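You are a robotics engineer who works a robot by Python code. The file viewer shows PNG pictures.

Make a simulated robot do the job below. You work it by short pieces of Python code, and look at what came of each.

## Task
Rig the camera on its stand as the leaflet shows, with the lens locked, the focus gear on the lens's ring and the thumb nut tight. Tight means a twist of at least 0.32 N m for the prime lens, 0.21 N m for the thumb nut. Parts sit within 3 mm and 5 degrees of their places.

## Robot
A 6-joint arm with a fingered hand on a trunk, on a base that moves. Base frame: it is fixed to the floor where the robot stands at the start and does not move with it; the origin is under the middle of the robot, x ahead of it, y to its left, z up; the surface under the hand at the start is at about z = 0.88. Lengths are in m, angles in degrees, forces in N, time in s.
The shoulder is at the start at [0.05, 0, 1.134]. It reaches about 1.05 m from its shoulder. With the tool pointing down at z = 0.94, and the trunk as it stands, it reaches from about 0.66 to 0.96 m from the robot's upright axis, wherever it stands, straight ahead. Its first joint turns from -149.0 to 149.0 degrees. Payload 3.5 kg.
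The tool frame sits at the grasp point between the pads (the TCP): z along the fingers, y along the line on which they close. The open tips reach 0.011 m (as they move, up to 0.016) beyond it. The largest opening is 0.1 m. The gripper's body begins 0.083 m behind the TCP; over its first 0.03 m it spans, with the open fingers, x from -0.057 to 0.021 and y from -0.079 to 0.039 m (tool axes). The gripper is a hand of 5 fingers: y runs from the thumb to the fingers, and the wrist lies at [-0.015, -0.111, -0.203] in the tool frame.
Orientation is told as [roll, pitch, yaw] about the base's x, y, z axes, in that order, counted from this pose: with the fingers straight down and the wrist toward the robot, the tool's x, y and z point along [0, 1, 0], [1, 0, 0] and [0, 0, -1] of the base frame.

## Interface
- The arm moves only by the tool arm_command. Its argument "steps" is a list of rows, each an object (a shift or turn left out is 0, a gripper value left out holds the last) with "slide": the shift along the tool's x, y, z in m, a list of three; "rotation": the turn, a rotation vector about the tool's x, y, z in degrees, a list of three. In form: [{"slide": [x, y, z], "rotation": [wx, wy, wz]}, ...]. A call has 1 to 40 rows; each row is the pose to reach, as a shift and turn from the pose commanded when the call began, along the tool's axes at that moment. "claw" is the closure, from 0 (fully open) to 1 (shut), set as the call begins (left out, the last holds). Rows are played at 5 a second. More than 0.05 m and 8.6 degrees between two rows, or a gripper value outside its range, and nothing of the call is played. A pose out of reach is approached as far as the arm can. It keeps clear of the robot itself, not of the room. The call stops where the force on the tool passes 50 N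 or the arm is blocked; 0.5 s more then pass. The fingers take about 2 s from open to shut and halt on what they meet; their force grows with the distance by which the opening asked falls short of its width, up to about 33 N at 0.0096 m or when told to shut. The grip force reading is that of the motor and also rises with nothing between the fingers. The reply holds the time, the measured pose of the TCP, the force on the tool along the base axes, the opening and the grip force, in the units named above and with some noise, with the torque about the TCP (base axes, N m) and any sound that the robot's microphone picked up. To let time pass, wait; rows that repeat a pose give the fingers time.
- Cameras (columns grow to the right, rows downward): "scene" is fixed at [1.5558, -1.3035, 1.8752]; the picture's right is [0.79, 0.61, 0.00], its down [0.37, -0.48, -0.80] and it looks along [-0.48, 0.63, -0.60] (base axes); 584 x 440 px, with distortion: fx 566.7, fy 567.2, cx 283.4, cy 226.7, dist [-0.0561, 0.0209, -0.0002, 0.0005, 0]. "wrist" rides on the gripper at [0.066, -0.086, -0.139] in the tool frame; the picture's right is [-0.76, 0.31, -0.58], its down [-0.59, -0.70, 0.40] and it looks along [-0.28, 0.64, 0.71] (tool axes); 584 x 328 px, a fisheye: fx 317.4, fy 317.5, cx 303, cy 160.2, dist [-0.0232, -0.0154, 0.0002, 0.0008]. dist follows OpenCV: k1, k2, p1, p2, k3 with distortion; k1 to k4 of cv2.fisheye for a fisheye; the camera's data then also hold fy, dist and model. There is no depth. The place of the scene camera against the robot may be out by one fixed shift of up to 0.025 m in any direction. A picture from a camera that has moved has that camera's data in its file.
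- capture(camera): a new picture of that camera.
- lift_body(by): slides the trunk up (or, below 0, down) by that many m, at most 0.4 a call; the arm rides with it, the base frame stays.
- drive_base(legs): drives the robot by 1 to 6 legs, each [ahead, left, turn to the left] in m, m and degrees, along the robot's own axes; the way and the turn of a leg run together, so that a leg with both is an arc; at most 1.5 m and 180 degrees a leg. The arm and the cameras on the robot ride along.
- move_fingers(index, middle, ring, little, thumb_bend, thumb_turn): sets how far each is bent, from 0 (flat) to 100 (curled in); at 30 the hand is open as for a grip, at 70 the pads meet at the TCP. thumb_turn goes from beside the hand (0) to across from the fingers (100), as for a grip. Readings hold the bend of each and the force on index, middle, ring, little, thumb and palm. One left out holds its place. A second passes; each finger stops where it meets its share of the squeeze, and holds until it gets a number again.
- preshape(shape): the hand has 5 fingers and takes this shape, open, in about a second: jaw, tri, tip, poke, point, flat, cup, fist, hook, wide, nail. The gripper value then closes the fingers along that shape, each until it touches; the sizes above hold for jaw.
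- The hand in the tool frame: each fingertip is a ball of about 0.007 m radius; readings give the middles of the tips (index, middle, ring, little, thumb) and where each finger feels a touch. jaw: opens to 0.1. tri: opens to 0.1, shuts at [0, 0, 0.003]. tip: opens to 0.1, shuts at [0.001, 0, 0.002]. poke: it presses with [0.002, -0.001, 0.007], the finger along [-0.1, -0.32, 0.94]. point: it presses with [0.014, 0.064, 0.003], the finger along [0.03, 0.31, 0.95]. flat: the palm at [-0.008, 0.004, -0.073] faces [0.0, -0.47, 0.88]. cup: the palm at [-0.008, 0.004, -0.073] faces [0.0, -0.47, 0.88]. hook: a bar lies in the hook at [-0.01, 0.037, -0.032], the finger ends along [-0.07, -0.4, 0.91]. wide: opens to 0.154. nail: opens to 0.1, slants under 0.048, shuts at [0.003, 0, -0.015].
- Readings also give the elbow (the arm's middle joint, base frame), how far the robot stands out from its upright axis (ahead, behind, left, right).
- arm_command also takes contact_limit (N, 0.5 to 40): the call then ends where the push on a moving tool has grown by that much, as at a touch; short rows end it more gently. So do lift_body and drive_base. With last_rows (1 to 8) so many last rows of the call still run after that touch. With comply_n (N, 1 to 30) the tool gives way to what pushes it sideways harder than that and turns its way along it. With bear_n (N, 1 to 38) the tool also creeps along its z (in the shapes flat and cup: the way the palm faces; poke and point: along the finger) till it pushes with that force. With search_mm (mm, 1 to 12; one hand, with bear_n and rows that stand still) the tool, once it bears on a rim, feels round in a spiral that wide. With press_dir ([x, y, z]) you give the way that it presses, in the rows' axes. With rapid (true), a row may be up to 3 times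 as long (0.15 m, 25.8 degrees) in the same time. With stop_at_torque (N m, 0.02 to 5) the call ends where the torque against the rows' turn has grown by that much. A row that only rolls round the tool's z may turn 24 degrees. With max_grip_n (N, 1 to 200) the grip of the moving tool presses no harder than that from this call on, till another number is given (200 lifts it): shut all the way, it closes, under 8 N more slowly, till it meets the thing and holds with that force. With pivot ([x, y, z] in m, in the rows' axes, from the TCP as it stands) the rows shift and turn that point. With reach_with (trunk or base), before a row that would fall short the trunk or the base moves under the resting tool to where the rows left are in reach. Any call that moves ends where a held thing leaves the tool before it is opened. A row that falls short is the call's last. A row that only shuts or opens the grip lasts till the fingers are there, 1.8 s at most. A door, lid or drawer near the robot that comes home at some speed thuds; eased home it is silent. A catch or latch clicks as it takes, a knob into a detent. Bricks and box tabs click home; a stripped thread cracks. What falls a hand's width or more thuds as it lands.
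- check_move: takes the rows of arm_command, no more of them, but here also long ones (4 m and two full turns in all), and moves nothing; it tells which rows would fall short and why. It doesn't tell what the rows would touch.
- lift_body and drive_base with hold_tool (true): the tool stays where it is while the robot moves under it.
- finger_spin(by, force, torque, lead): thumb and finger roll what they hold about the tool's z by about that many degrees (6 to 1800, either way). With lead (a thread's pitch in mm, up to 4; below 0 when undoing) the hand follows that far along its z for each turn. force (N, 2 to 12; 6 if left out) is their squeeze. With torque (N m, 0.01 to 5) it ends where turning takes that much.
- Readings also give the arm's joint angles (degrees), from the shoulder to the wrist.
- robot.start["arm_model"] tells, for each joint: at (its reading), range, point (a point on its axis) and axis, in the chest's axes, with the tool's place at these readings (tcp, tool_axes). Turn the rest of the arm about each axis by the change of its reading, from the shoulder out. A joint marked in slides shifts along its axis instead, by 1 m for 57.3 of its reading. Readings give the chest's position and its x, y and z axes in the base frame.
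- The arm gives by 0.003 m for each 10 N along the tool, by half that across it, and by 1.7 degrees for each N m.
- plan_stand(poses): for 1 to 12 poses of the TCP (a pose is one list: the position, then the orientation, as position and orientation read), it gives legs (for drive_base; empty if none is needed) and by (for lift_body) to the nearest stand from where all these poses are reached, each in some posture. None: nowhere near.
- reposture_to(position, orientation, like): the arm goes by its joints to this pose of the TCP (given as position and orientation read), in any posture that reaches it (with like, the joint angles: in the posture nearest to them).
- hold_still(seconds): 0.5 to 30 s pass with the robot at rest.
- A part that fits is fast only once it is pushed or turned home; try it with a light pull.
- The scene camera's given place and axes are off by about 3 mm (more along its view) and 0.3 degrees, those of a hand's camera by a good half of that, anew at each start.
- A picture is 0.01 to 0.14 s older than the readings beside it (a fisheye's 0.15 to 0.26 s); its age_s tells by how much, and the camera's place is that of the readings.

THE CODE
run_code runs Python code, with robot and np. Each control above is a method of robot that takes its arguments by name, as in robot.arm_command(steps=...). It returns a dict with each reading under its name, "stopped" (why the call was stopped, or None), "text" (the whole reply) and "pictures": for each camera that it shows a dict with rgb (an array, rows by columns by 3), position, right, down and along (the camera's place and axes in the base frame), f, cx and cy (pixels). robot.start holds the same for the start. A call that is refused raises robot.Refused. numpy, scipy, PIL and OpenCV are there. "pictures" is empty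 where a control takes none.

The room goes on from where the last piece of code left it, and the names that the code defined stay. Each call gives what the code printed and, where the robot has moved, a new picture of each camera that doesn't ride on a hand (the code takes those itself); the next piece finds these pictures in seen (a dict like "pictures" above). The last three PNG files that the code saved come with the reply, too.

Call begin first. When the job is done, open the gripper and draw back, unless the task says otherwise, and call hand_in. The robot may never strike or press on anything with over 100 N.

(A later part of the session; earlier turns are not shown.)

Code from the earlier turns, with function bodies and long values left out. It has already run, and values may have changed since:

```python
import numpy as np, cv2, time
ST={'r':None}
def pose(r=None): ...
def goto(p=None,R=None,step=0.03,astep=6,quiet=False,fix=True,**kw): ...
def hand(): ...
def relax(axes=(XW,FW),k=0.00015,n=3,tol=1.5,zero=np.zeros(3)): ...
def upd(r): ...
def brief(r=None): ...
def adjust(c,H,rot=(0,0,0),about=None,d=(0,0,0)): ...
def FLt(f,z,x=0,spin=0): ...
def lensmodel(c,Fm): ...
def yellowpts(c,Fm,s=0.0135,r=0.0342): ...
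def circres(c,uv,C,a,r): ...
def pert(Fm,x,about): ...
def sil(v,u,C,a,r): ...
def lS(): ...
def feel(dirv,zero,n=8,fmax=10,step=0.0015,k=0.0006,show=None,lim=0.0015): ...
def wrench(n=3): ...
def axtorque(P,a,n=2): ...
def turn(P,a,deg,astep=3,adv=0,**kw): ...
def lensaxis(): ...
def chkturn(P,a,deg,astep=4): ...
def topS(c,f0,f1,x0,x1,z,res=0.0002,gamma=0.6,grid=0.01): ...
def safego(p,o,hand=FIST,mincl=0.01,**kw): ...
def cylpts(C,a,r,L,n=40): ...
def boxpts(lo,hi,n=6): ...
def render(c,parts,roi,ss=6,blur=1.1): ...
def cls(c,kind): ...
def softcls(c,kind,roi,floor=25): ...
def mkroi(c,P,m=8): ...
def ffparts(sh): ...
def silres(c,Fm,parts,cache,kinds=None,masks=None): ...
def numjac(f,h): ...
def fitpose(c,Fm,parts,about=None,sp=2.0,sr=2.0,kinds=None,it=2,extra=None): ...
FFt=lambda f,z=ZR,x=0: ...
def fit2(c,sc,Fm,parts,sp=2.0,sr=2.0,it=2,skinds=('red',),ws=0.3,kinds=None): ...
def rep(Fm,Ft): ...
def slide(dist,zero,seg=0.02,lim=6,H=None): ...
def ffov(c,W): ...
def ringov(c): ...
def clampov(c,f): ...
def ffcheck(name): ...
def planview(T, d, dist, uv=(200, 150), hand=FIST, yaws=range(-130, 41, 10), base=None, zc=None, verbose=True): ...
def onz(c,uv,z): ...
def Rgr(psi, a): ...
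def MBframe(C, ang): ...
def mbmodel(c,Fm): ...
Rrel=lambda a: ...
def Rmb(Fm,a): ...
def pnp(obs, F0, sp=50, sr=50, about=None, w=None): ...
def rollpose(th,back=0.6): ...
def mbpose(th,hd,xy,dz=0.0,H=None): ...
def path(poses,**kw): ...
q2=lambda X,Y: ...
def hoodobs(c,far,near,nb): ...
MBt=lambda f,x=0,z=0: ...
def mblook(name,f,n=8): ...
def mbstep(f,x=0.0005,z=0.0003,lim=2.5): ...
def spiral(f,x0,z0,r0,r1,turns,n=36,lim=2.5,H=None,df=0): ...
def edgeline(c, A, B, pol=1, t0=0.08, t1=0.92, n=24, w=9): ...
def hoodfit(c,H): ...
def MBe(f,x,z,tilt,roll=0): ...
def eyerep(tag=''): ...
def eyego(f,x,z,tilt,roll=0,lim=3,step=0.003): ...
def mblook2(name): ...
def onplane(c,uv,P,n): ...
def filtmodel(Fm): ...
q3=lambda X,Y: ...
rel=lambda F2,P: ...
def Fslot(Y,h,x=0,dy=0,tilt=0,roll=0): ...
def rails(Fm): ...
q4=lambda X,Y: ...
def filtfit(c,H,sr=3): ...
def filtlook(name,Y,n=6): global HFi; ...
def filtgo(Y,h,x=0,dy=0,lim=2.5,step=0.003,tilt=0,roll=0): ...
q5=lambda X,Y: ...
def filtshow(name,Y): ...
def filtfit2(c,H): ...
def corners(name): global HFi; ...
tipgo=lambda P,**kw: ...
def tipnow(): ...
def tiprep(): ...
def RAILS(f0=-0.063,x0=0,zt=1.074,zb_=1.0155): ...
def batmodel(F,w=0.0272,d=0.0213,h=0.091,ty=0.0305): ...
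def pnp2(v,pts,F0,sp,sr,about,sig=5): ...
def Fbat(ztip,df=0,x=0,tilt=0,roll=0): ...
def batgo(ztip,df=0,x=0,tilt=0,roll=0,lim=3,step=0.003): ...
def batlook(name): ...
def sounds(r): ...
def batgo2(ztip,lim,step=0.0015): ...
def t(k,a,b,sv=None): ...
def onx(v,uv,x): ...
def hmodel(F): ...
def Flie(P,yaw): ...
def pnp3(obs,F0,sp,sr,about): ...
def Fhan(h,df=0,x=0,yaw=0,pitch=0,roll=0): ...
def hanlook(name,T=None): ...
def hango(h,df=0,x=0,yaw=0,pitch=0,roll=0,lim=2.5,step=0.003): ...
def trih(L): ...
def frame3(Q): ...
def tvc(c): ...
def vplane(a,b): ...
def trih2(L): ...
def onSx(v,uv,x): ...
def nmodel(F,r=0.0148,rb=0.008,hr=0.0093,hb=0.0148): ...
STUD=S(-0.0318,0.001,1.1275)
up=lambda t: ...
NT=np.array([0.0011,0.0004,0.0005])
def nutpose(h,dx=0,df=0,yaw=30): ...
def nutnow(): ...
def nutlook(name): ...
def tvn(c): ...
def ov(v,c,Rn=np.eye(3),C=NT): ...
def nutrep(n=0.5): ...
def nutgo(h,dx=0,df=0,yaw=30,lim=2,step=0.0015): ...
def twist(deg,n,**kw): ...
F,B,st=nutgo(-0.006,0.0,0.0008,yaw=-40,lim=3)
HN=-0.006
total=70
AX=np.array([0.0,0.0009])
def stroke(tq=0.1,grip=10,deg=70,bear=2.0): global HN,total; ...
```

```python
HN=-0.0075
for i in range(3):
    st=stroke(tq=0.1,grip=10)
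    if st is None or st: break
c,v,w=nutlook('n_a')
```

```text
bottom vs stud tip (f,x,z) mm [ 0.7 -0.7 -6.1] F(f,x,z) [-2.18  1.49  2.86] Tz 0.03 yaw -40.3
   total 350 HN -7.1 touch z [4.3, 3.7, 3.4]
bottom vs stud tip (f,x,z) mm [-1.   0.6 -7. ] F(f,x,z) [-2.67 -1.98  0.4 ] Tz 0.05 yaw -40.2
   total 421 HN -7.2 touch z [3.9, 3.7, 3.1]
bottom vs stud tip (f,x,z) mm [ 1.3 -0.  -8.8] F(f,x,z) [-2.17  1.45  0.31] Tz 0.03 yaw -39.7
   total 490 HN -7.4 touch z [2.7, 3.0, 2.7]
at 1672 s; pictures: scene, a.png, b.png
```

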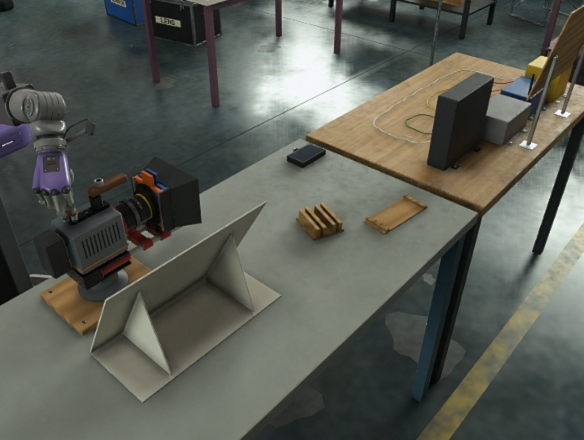

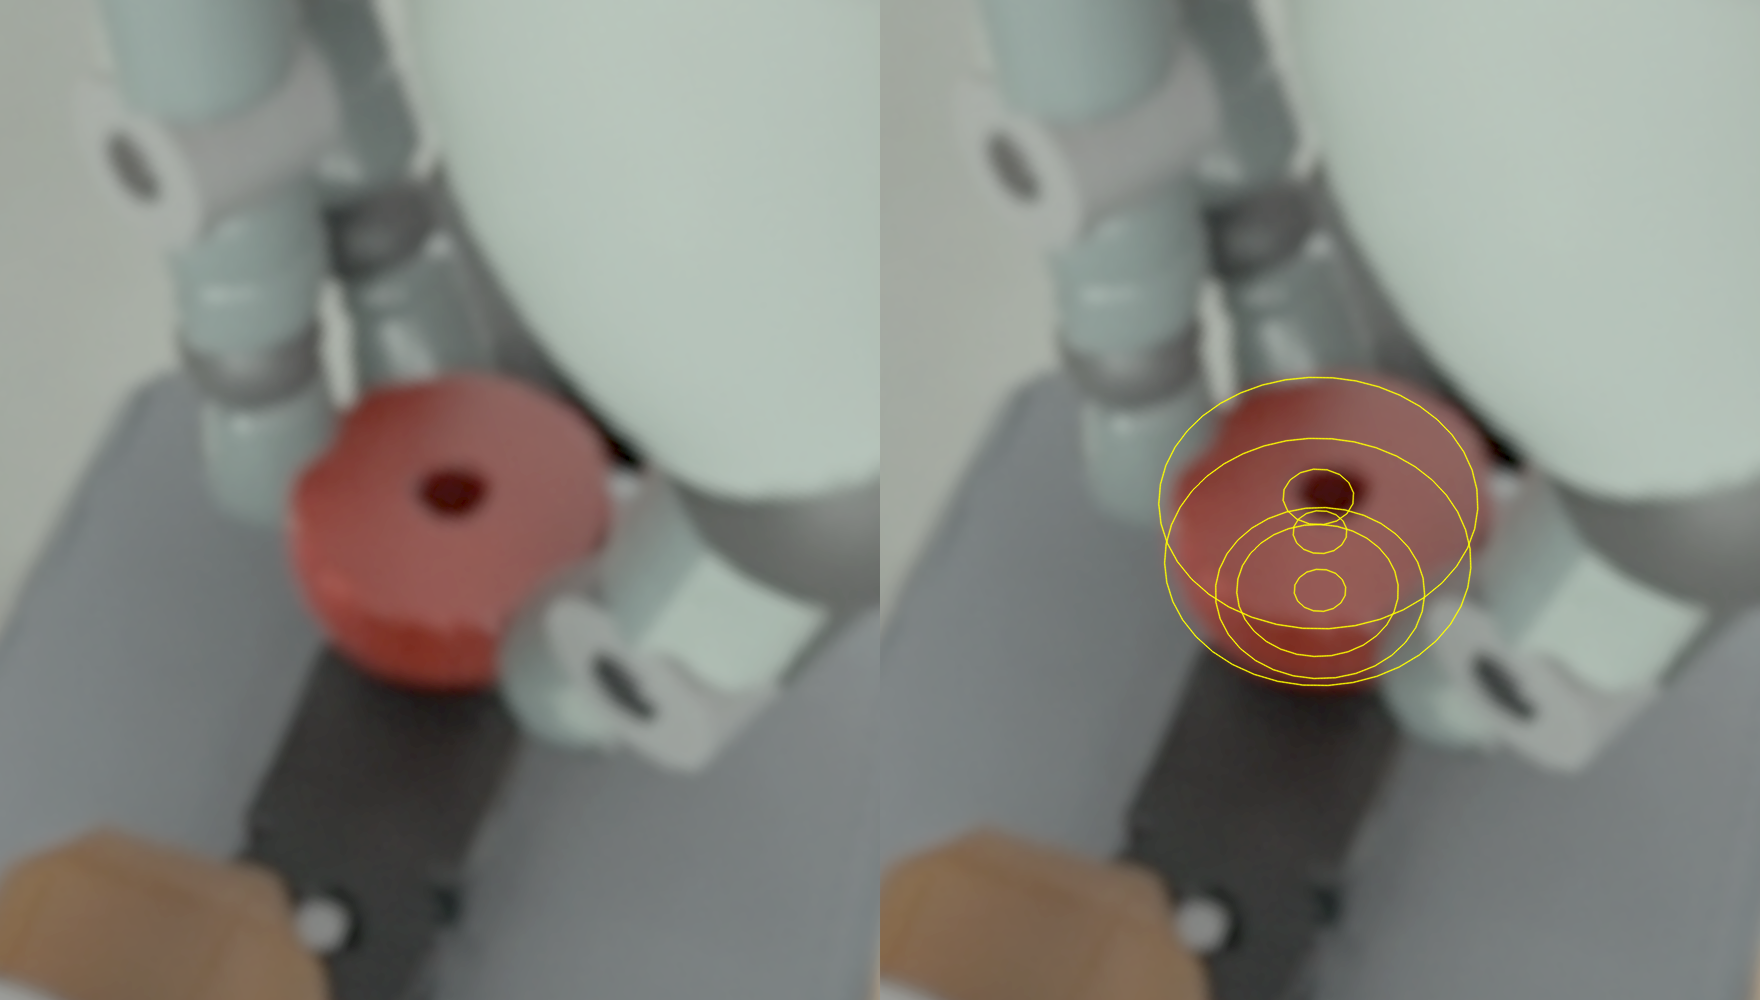

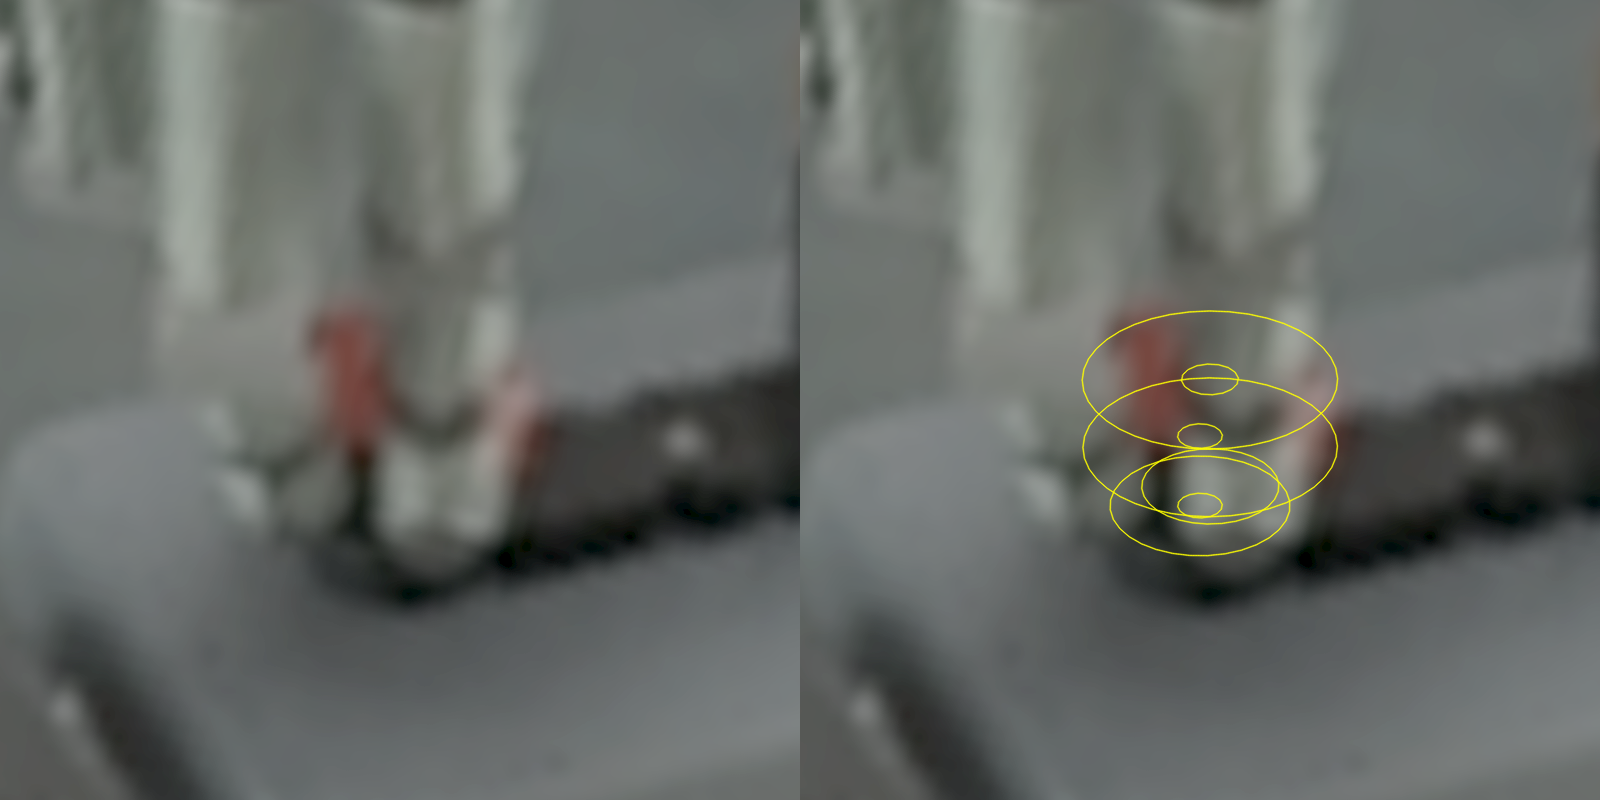

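```python
HN=-0.008
for i in range(4):
    st=stroke(tq=0.1,grip=10)
    if st is None or st: break
c,v,w=nutlook('n_b')
```

```text
bottom vs stud tip (f,x,z) mm [ 2.1 -0.5 -6.1] F(f,x,z) [2.58 2.3  0.33] Tz 0.03 yaw -40.0
   total 560 HN -8.1 touch z [3.6, 4.8, 2.6]
bottom vs stud tip (f,x,z) mm [ 0.5  0.2 -9.4] F(f,x,z) [-0.25  2.28  0.41] Tz -0.02 yaw -40.0
   total 630 HN -8.3 touch z [3.8, 4.6, 2.7]
bottom vs stud tip (f,x,z) mm [ 0.   0.3 -8.2] F(f,x,z) [-4.14 -3.88  0.23] Tz 0.04 yaw -40.1
   total 700 HN -8.4 touch z [4.4, 4.0, 2.7]
bottom vs stud tip (f,x,z) mm [-0.6  2.1 -8.3] F(f,x,z) [-5.28  2.43  0.39] Tz 0.02 yaw -40.2
   total 771 HN -8.5 touch z [4.5, 3.7, 2.7]
at 1710 s; pictures: scene, a.png, b.png
```

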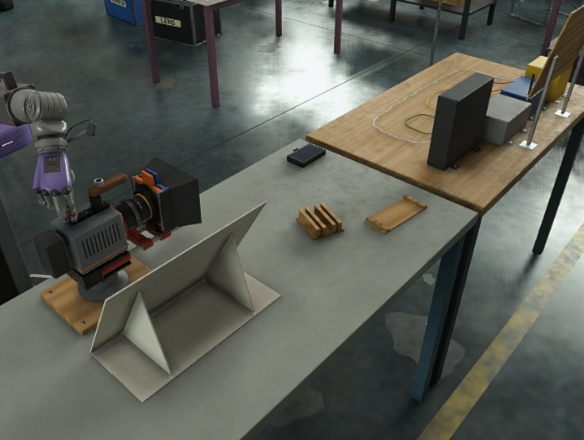

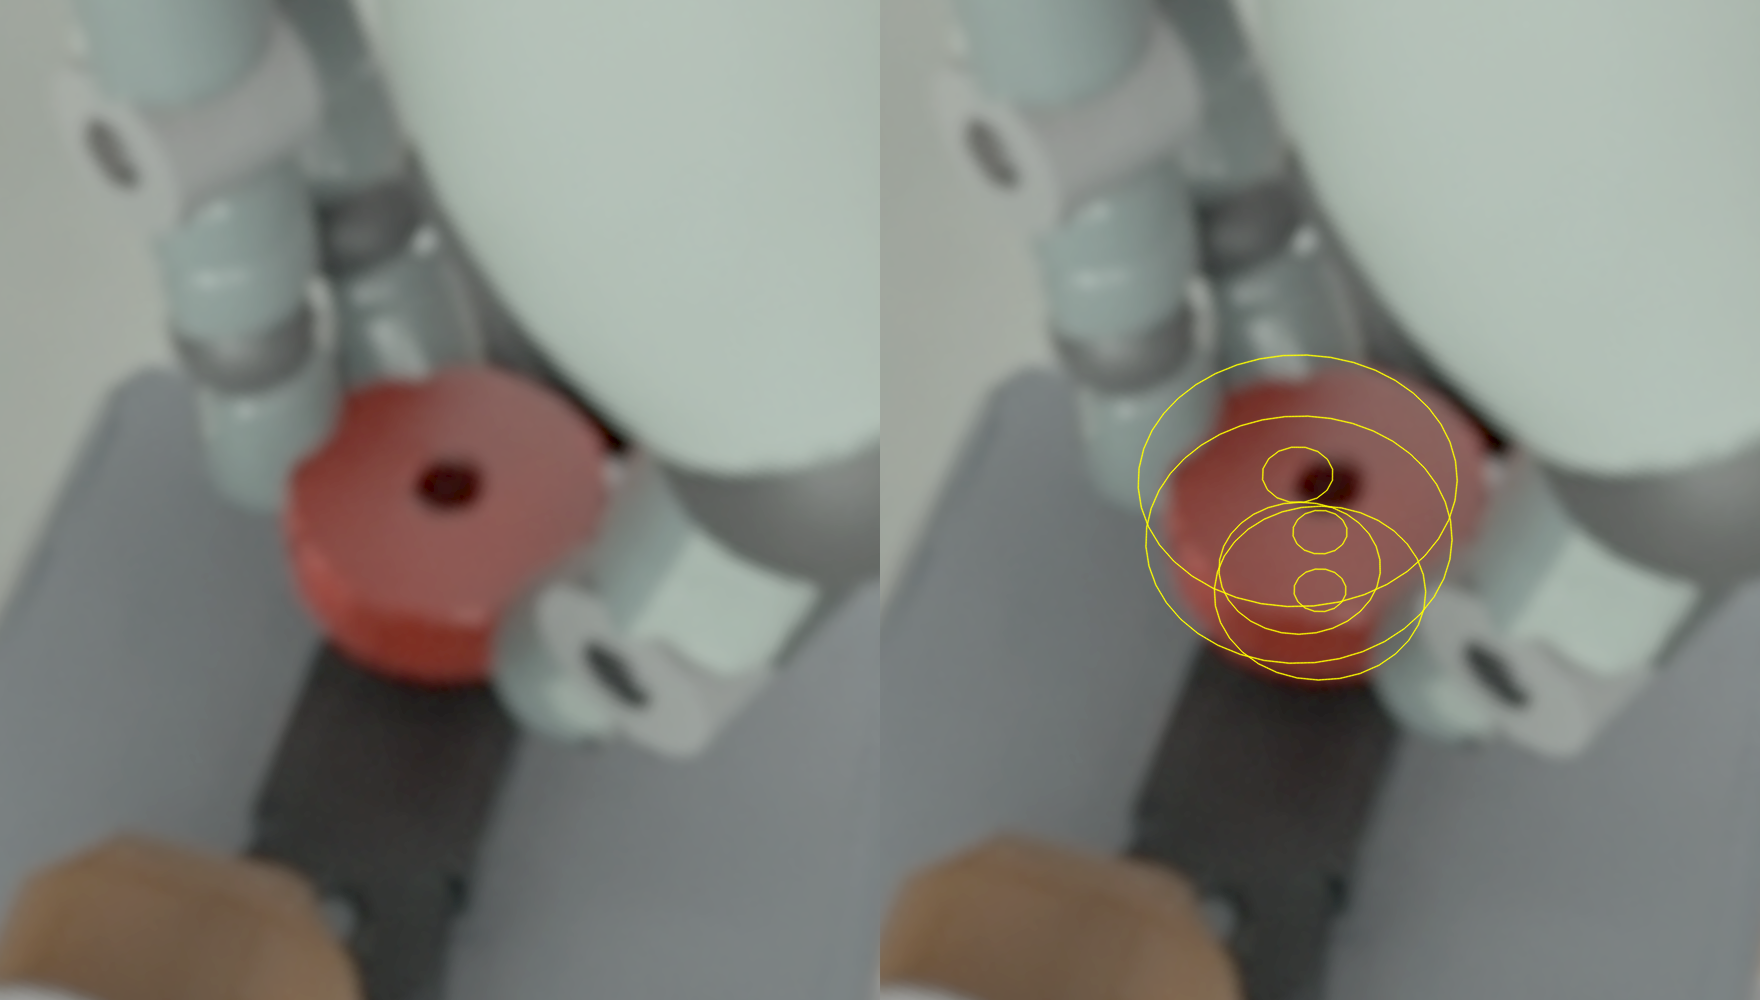

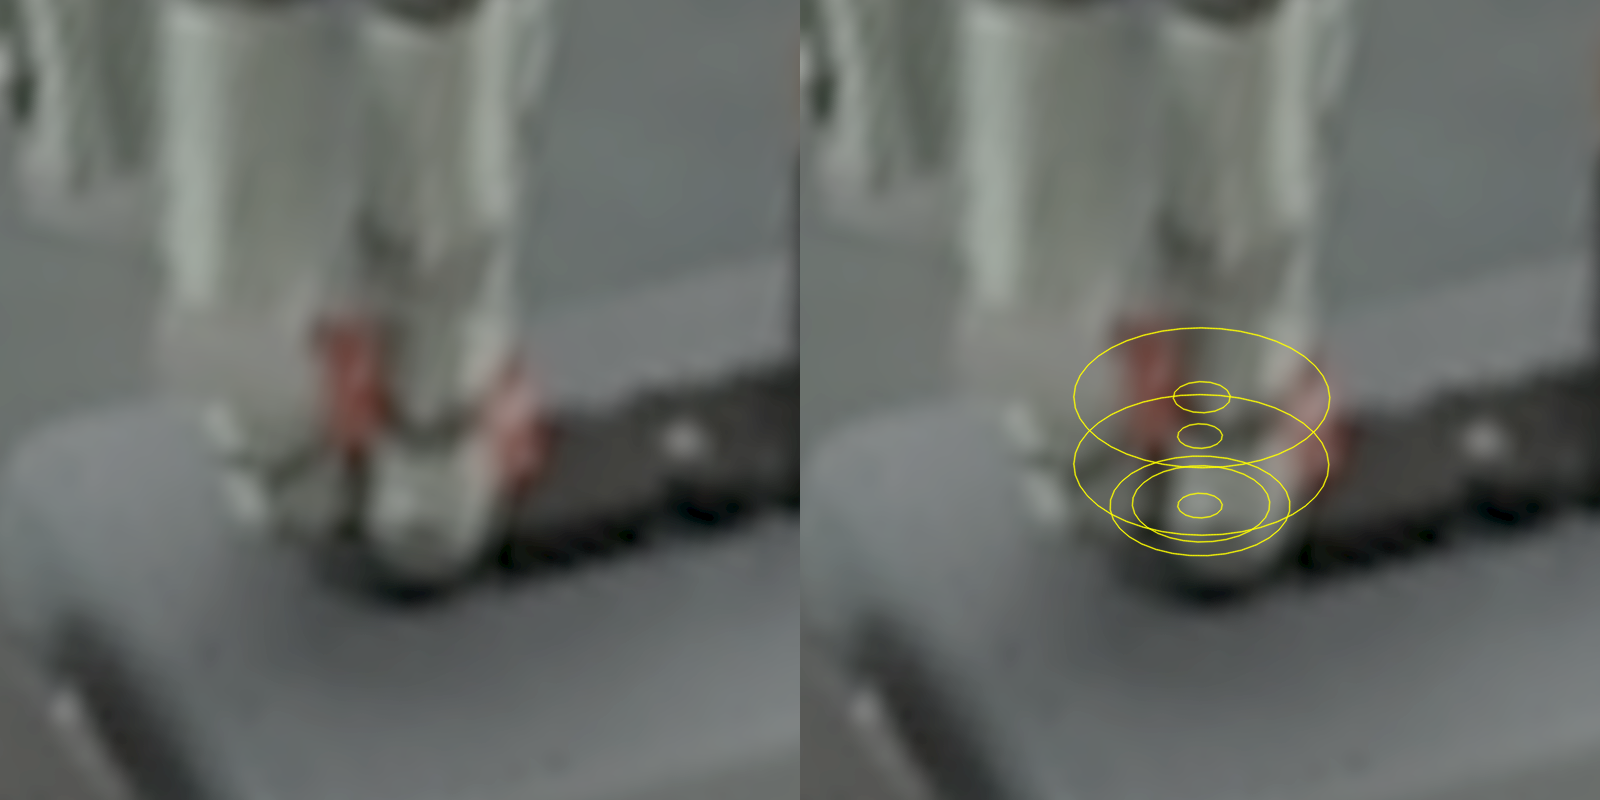

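```python
for i in range(7):
    st=stroke(tq=0.1,grip=10)
    if st is None or st: break
c,v,w=nutlook('n_c')
```

```text
bottom vs stud tip (f,x,z) mm [ 3.3  2.2 -8.5] F(f,x,z) [-0.82  6.38  0.24] Tz 0.03 yaw -39.8
   total 840 HN -8.7 touch z [4.2, 4.1, 1.9]
bottom vs stud tip (f,x,z) mm [ 1.4 -2.  -9.6] F(f,x,z) [ 2.57  4.47 -0.07] Tz 0.02 yaw -40.4
   total 911 HN -8.9 touch z [3.7, 4.3, 2.8]
bottom vs stud tip (f,x,z) mm [ 0.7 -0.4 -9.6] F(f,x,z) [0.94 1.02 0.39] Tz 0.04 yaw -39.4
   total 981 HN -9.0 touch z [4.5, 3.8, 2.2]
bottom vs stud tip (f,x,z) mm [  0.8  -0.5 -10.1] F(f,x,z) [-0.64  2.23  0.3 ] Tz 0.03 yaw -40.4
   total 1051 HN -9.2 touch z [4.3, 3.9, 2.2]
bottom vs stud tip (f,x,z) mm [ 0.8  1.4 -9.7] F(f,x,z) [-2.93 -0.9   0.44] Tz 0.02 yaw -39.9
   total 1120 HN -9.3 touch z [3.7, 4.2, 3.6]
bottom vs stud tip (f,x,z) mm [ 2.  -0.5 -9.5] F(f,x,z) [-1.48  1.36 -0.08] Tz 0.01 yaw -40.1
   total 1190 HN -9.5 touch z [3.6, 4.0, 2.4]
bottom vs stud tip (f,x,z) mm [ 0.8 -0.3 -7.1] F(f,x,z) [0.95 3.2  0.65] Tz 0.06 yaw -40.4
   total 1260 HN -9.6 touch z [3.7, 4.1, 3.0]
at 1775 s; pictures: scene, a.png, b.png
```

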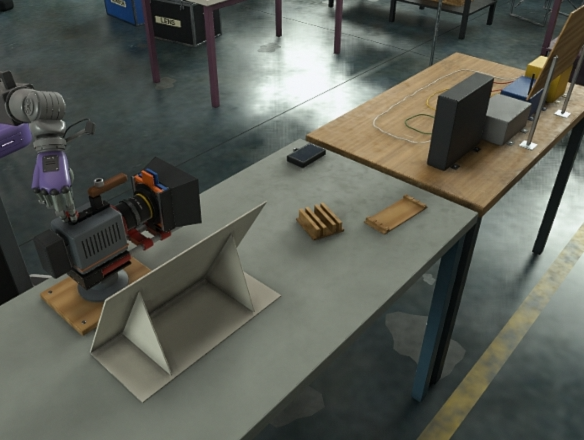

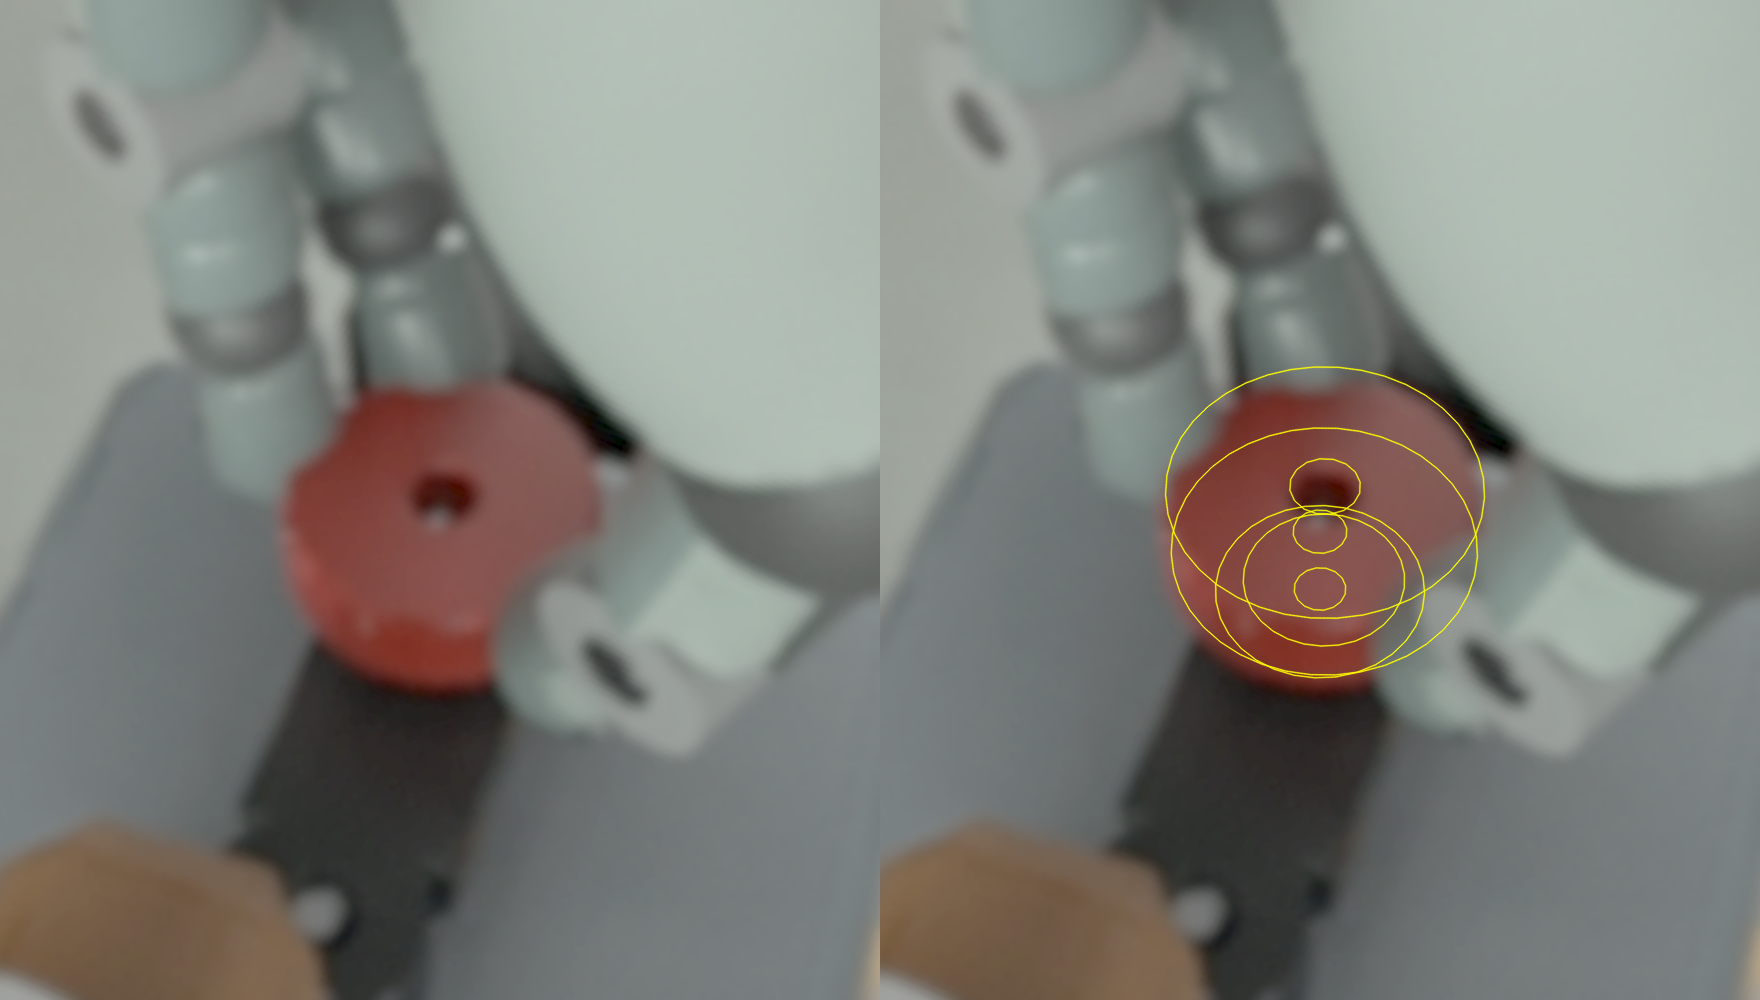

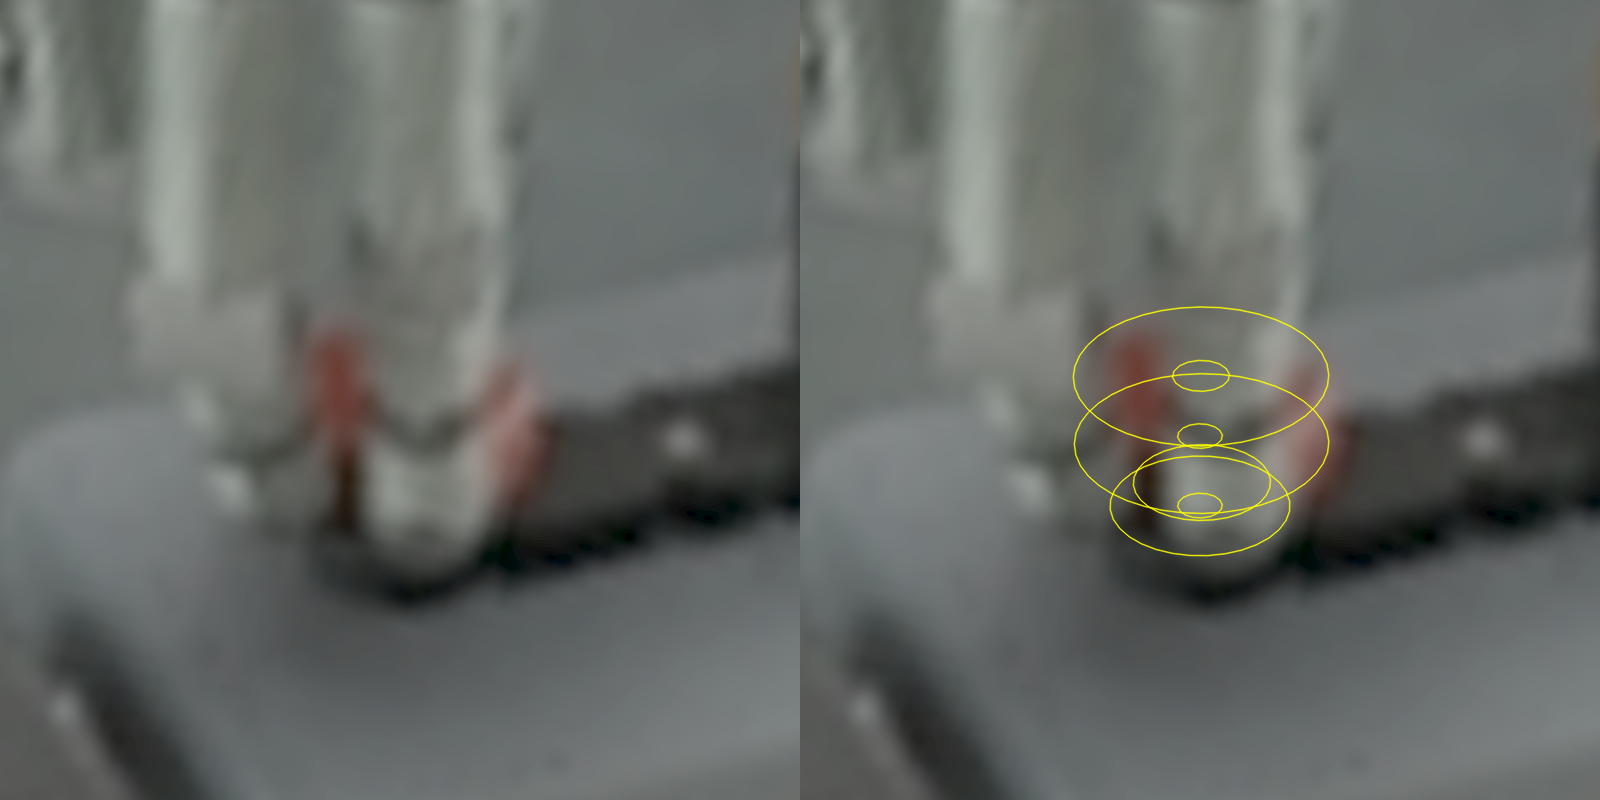

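```python
for i in range(4):
    st=stroke(tq=0.1,grip=12)
    if st is None or st: break
c,v,w=nutlook('n_d')
```

```text
bottom vs stud tip (f,x,z) mm [  1.5  -0.4 -11.3] F(f,x,z) [-0.57  3.    0.27] Tz -0.01 yaw -40.0
   total 1330 HN -9.7 touch z [3.8, 3.2, 3.1]
bottom vs stud tip (f,x,z) mm [  1.3  -1.8 -11.4] F(f,x,z) [-2.38 -1.89  0.56] Tz 0.01 yaw -40.0
   total 1400 HN -9.8 touch z [3.9, 3.6, 1.9]
bottom vs stud tip (f,x,z) mm [-0.3  0.7 -9.7] F(f,x,z) [ 1.   -1.38 -0.11] Tz 0.05 yaw -40.3
   total 1470 HN -10.0 touch z [4.2, 3.9, 2.9]
STOP stopped in row 8: the torque grew by the amount asked; the commanded pose is now the measured one
bottom vs stud tip (f,x,z) mm [  1.3   2.  -11.4] F(f,x,z) [-0.26 -0.22  0.44] Tz 0.08 yaw -12.1
   total 1513 HN -10.1 touch z [4.0, 4.8, 2.6]
at 1811 s; pictures: scene, a.png, b.png
```

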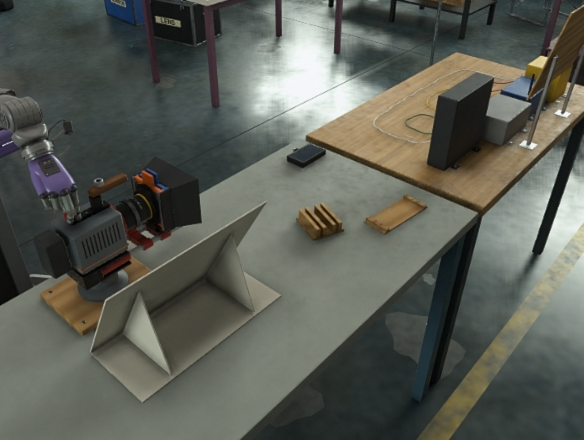

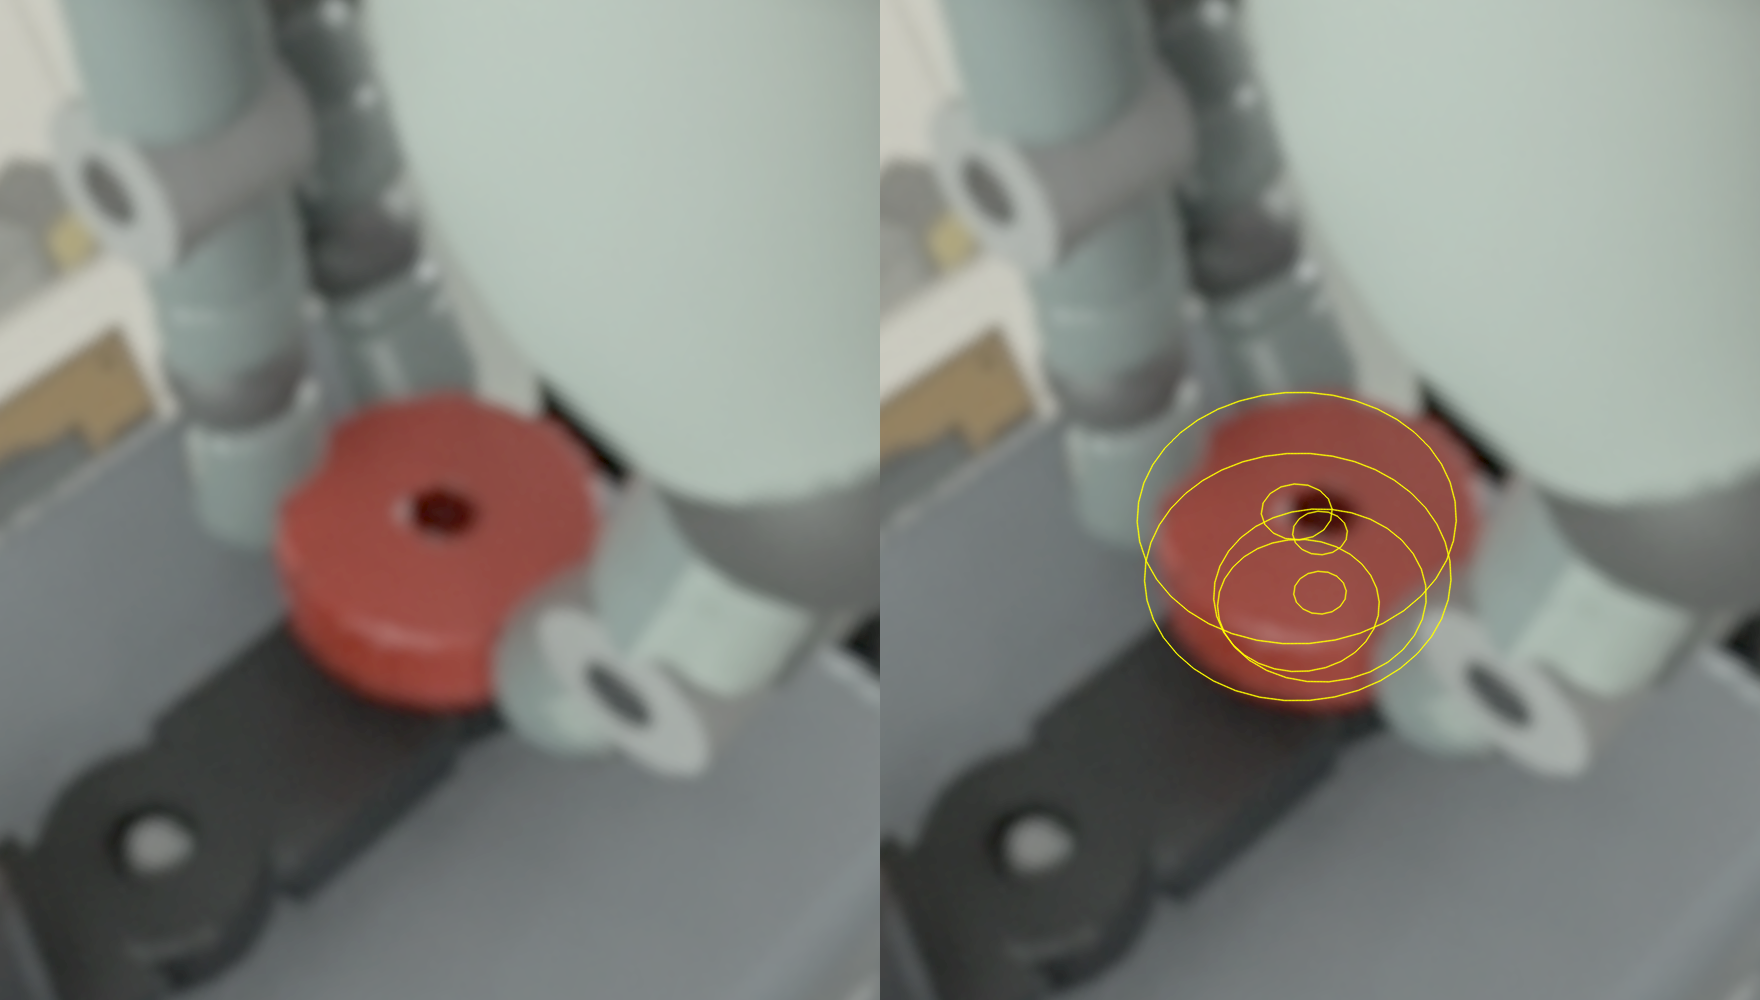

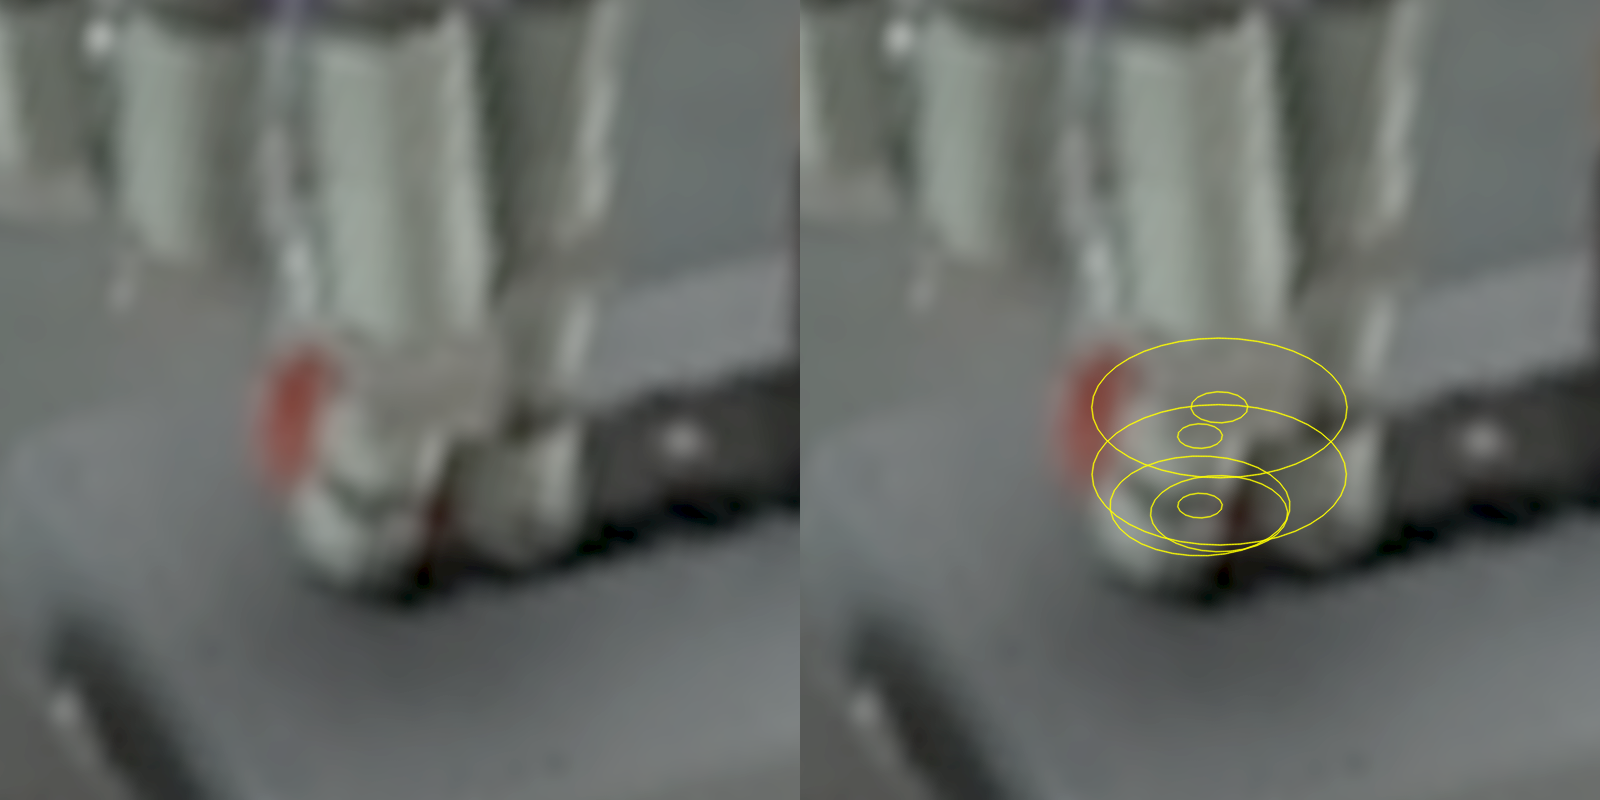

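```python
upd(robot.arm_command(steps=[{}]*2,claw=1-0.039/0.1))
pp,RR=nutpose(-0.0103,AX[0],AX[1],25); r=goto(pp,RR,astep=8,quiet=True,contact_limit=4)
F0_,T0_=wrench(4); print('zero',F0_.round(2),T0_.round(3))
upd(robot.arm_command(steps=[{}]*3,claw=1.0,max_grip_n=24))
def nt(n=3):
    Fm,Tm=wrench(n); p,R=pose(); Fm=Fm-F0_; Tm=Tm-T0_
    t=(Tm+np.cross(p-STUD,Fm))[2]
    print('yaw',ST['r']['orientation'][2],'twist',round(t,3),'F',Fm.round(1),'w',ST['r']['opening'] if 'opening' in ST['r'] else ''); return t
nt()
for i in range(8):
    twist(4,2,stop_at_torque=0.3); t=nt()
    if t>0.29: break
brief()
```

```text
zero [ 0.02 -0.07 -0.05] [ 0.008 -0.005 -0.008]
yaw 25.0 twist -0.032 F [1.7 1.9 0.1] w 
yaw 21.2 twist -0.028 F [3.2 2.1 0.2] w 
yaw 17.6 twist 0.125 F [ 2.1  2.3 -0.1] w 
yaw 13.1 twist 0.035 F [ 5.1 -0.4 -0. ] w 
yaw 9.2 twist -0.008 F [ 7.6 -2.2 -0. ] w 
yaw 4.9 twist -0.062 F [ 5.6 -0.4  0. ] w 
yaw 1.1 twist -0.021 F [ 5.8 -0.6  0.2] w 
yaw -2.9 twist 0.056 F [ 5.5 -0.1  0.1] w 
yaw -6.9 twist 0.093 F [ 6.  -2.   0.5] w 
t 1838.6 p [0.5643, -0.7932, 1.1328] o [0.3, -0.2, -6.9] F [5.36, -2.7, 0.45] T [-0.04, -0.06, 0.02] w 0.0166 ff 24.3
at 1839 s; pictures: scene
```

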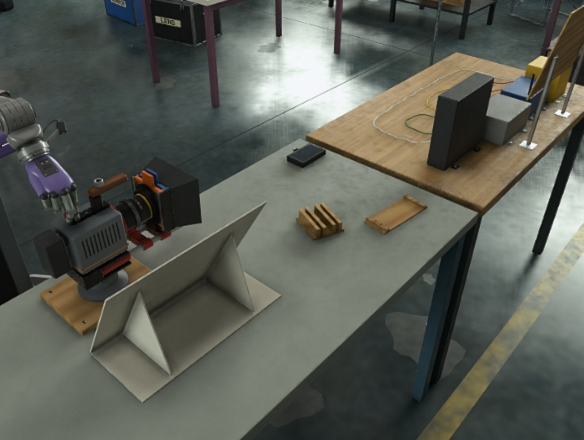

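```python
for i in range(6):
    r=upd(robot.hold_still(seconds=0.5)); print(r['torque'],r['force'],r['mean force'])
print(r['text'])
c,v,w=nutlook('n_e')
```

```text
Traceback (most recent call last):
  File "code289", line 2, in <module>
    r=upd(robot.hold_still(seconds=0.5)); print(r['torque'],r['force'],r['mean force'])
                                                            ~^^^^^^^^^
KeyError: 'force'
at 1839 s; pictures: scene
```

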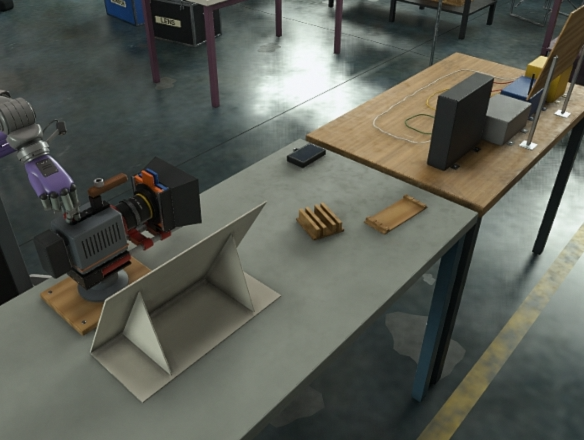

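```python
for i in range(6):
    r=upd(robot.hold_still(seconds=0.5)); print(r['torque'],r['mean force'])
print(r['text'])
c,v,w=nutlook('n_e')
```

```text
[-0.02, -0.01, -0.11] [4.92, -5.22, 0.68]
[-0.03, -0.05, -0.09] [5.44, -5.28, 0.01]
[-0.03, -0.04, -0.11] [4.98, -5.1, -0.27]
[-0.03, -0.04, -0.12] [5.13, -5.79, -0.12]
[-0.04, -0.05, -0.18] [4.81, -5.11, 0.03]
[0.0, -0.07, -0.16] [5.08, -5.26, -0.15]
t: 1842.2
position: [0.5643, -0.7942, 1.1334]
orientation: [0.1, -0.1, -7.5]
contact_force: [5.1, -5.9, -0.1]
mean force: [5.08, -5.26, -0.15]
torque: [0.0, -0.07, -0.16]
gripper_width: 0.0161
finger_force: 23.6
shape: tri
bend: [60.0, 65.0, 100.0, 100.0, 60.0, 100.0]
finger forces: [18.3, 11.0, 0.0, 0.0, 21.5, 0.1]
fingertips: [[0.0091, 0.0173, 0.0047], [-0.01, 0.0142, 0.0028], [-0.0232, -0.0195, -0.0547], [-0.0319, -0.0166, -0.0632], [-0.0012, -0.0187, 0.0021]]
touch: [[0.0091, 0.0124, 0.0038], [-0.0059, 0.0105, 0.0027], -, -, [0.0, -0.0151, 0.002]]
joint angles: [8.0, 102.8, 0.0, 8.8, 0.0, -65.5, 0.2]
elbow: [0.3542, -0.7809, 1.3169]
trunk travel left (down, up): [-0.693, 0.017]
robot x, y, heading: [-0.2144, -0.7187, 0.9]
stands out: [0.827, 0.336, 0.31, 0.31]
chest position: [-0.212, -0.7202, 1.1977]
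chest axes: [[0.9999, 0.0163, -0.0016], [-0.0163, 0.9999, 0.0002], [0.0016, -0.0002, 1.0]]
at 1843 s; pictures: scene, a.png, b.png
```

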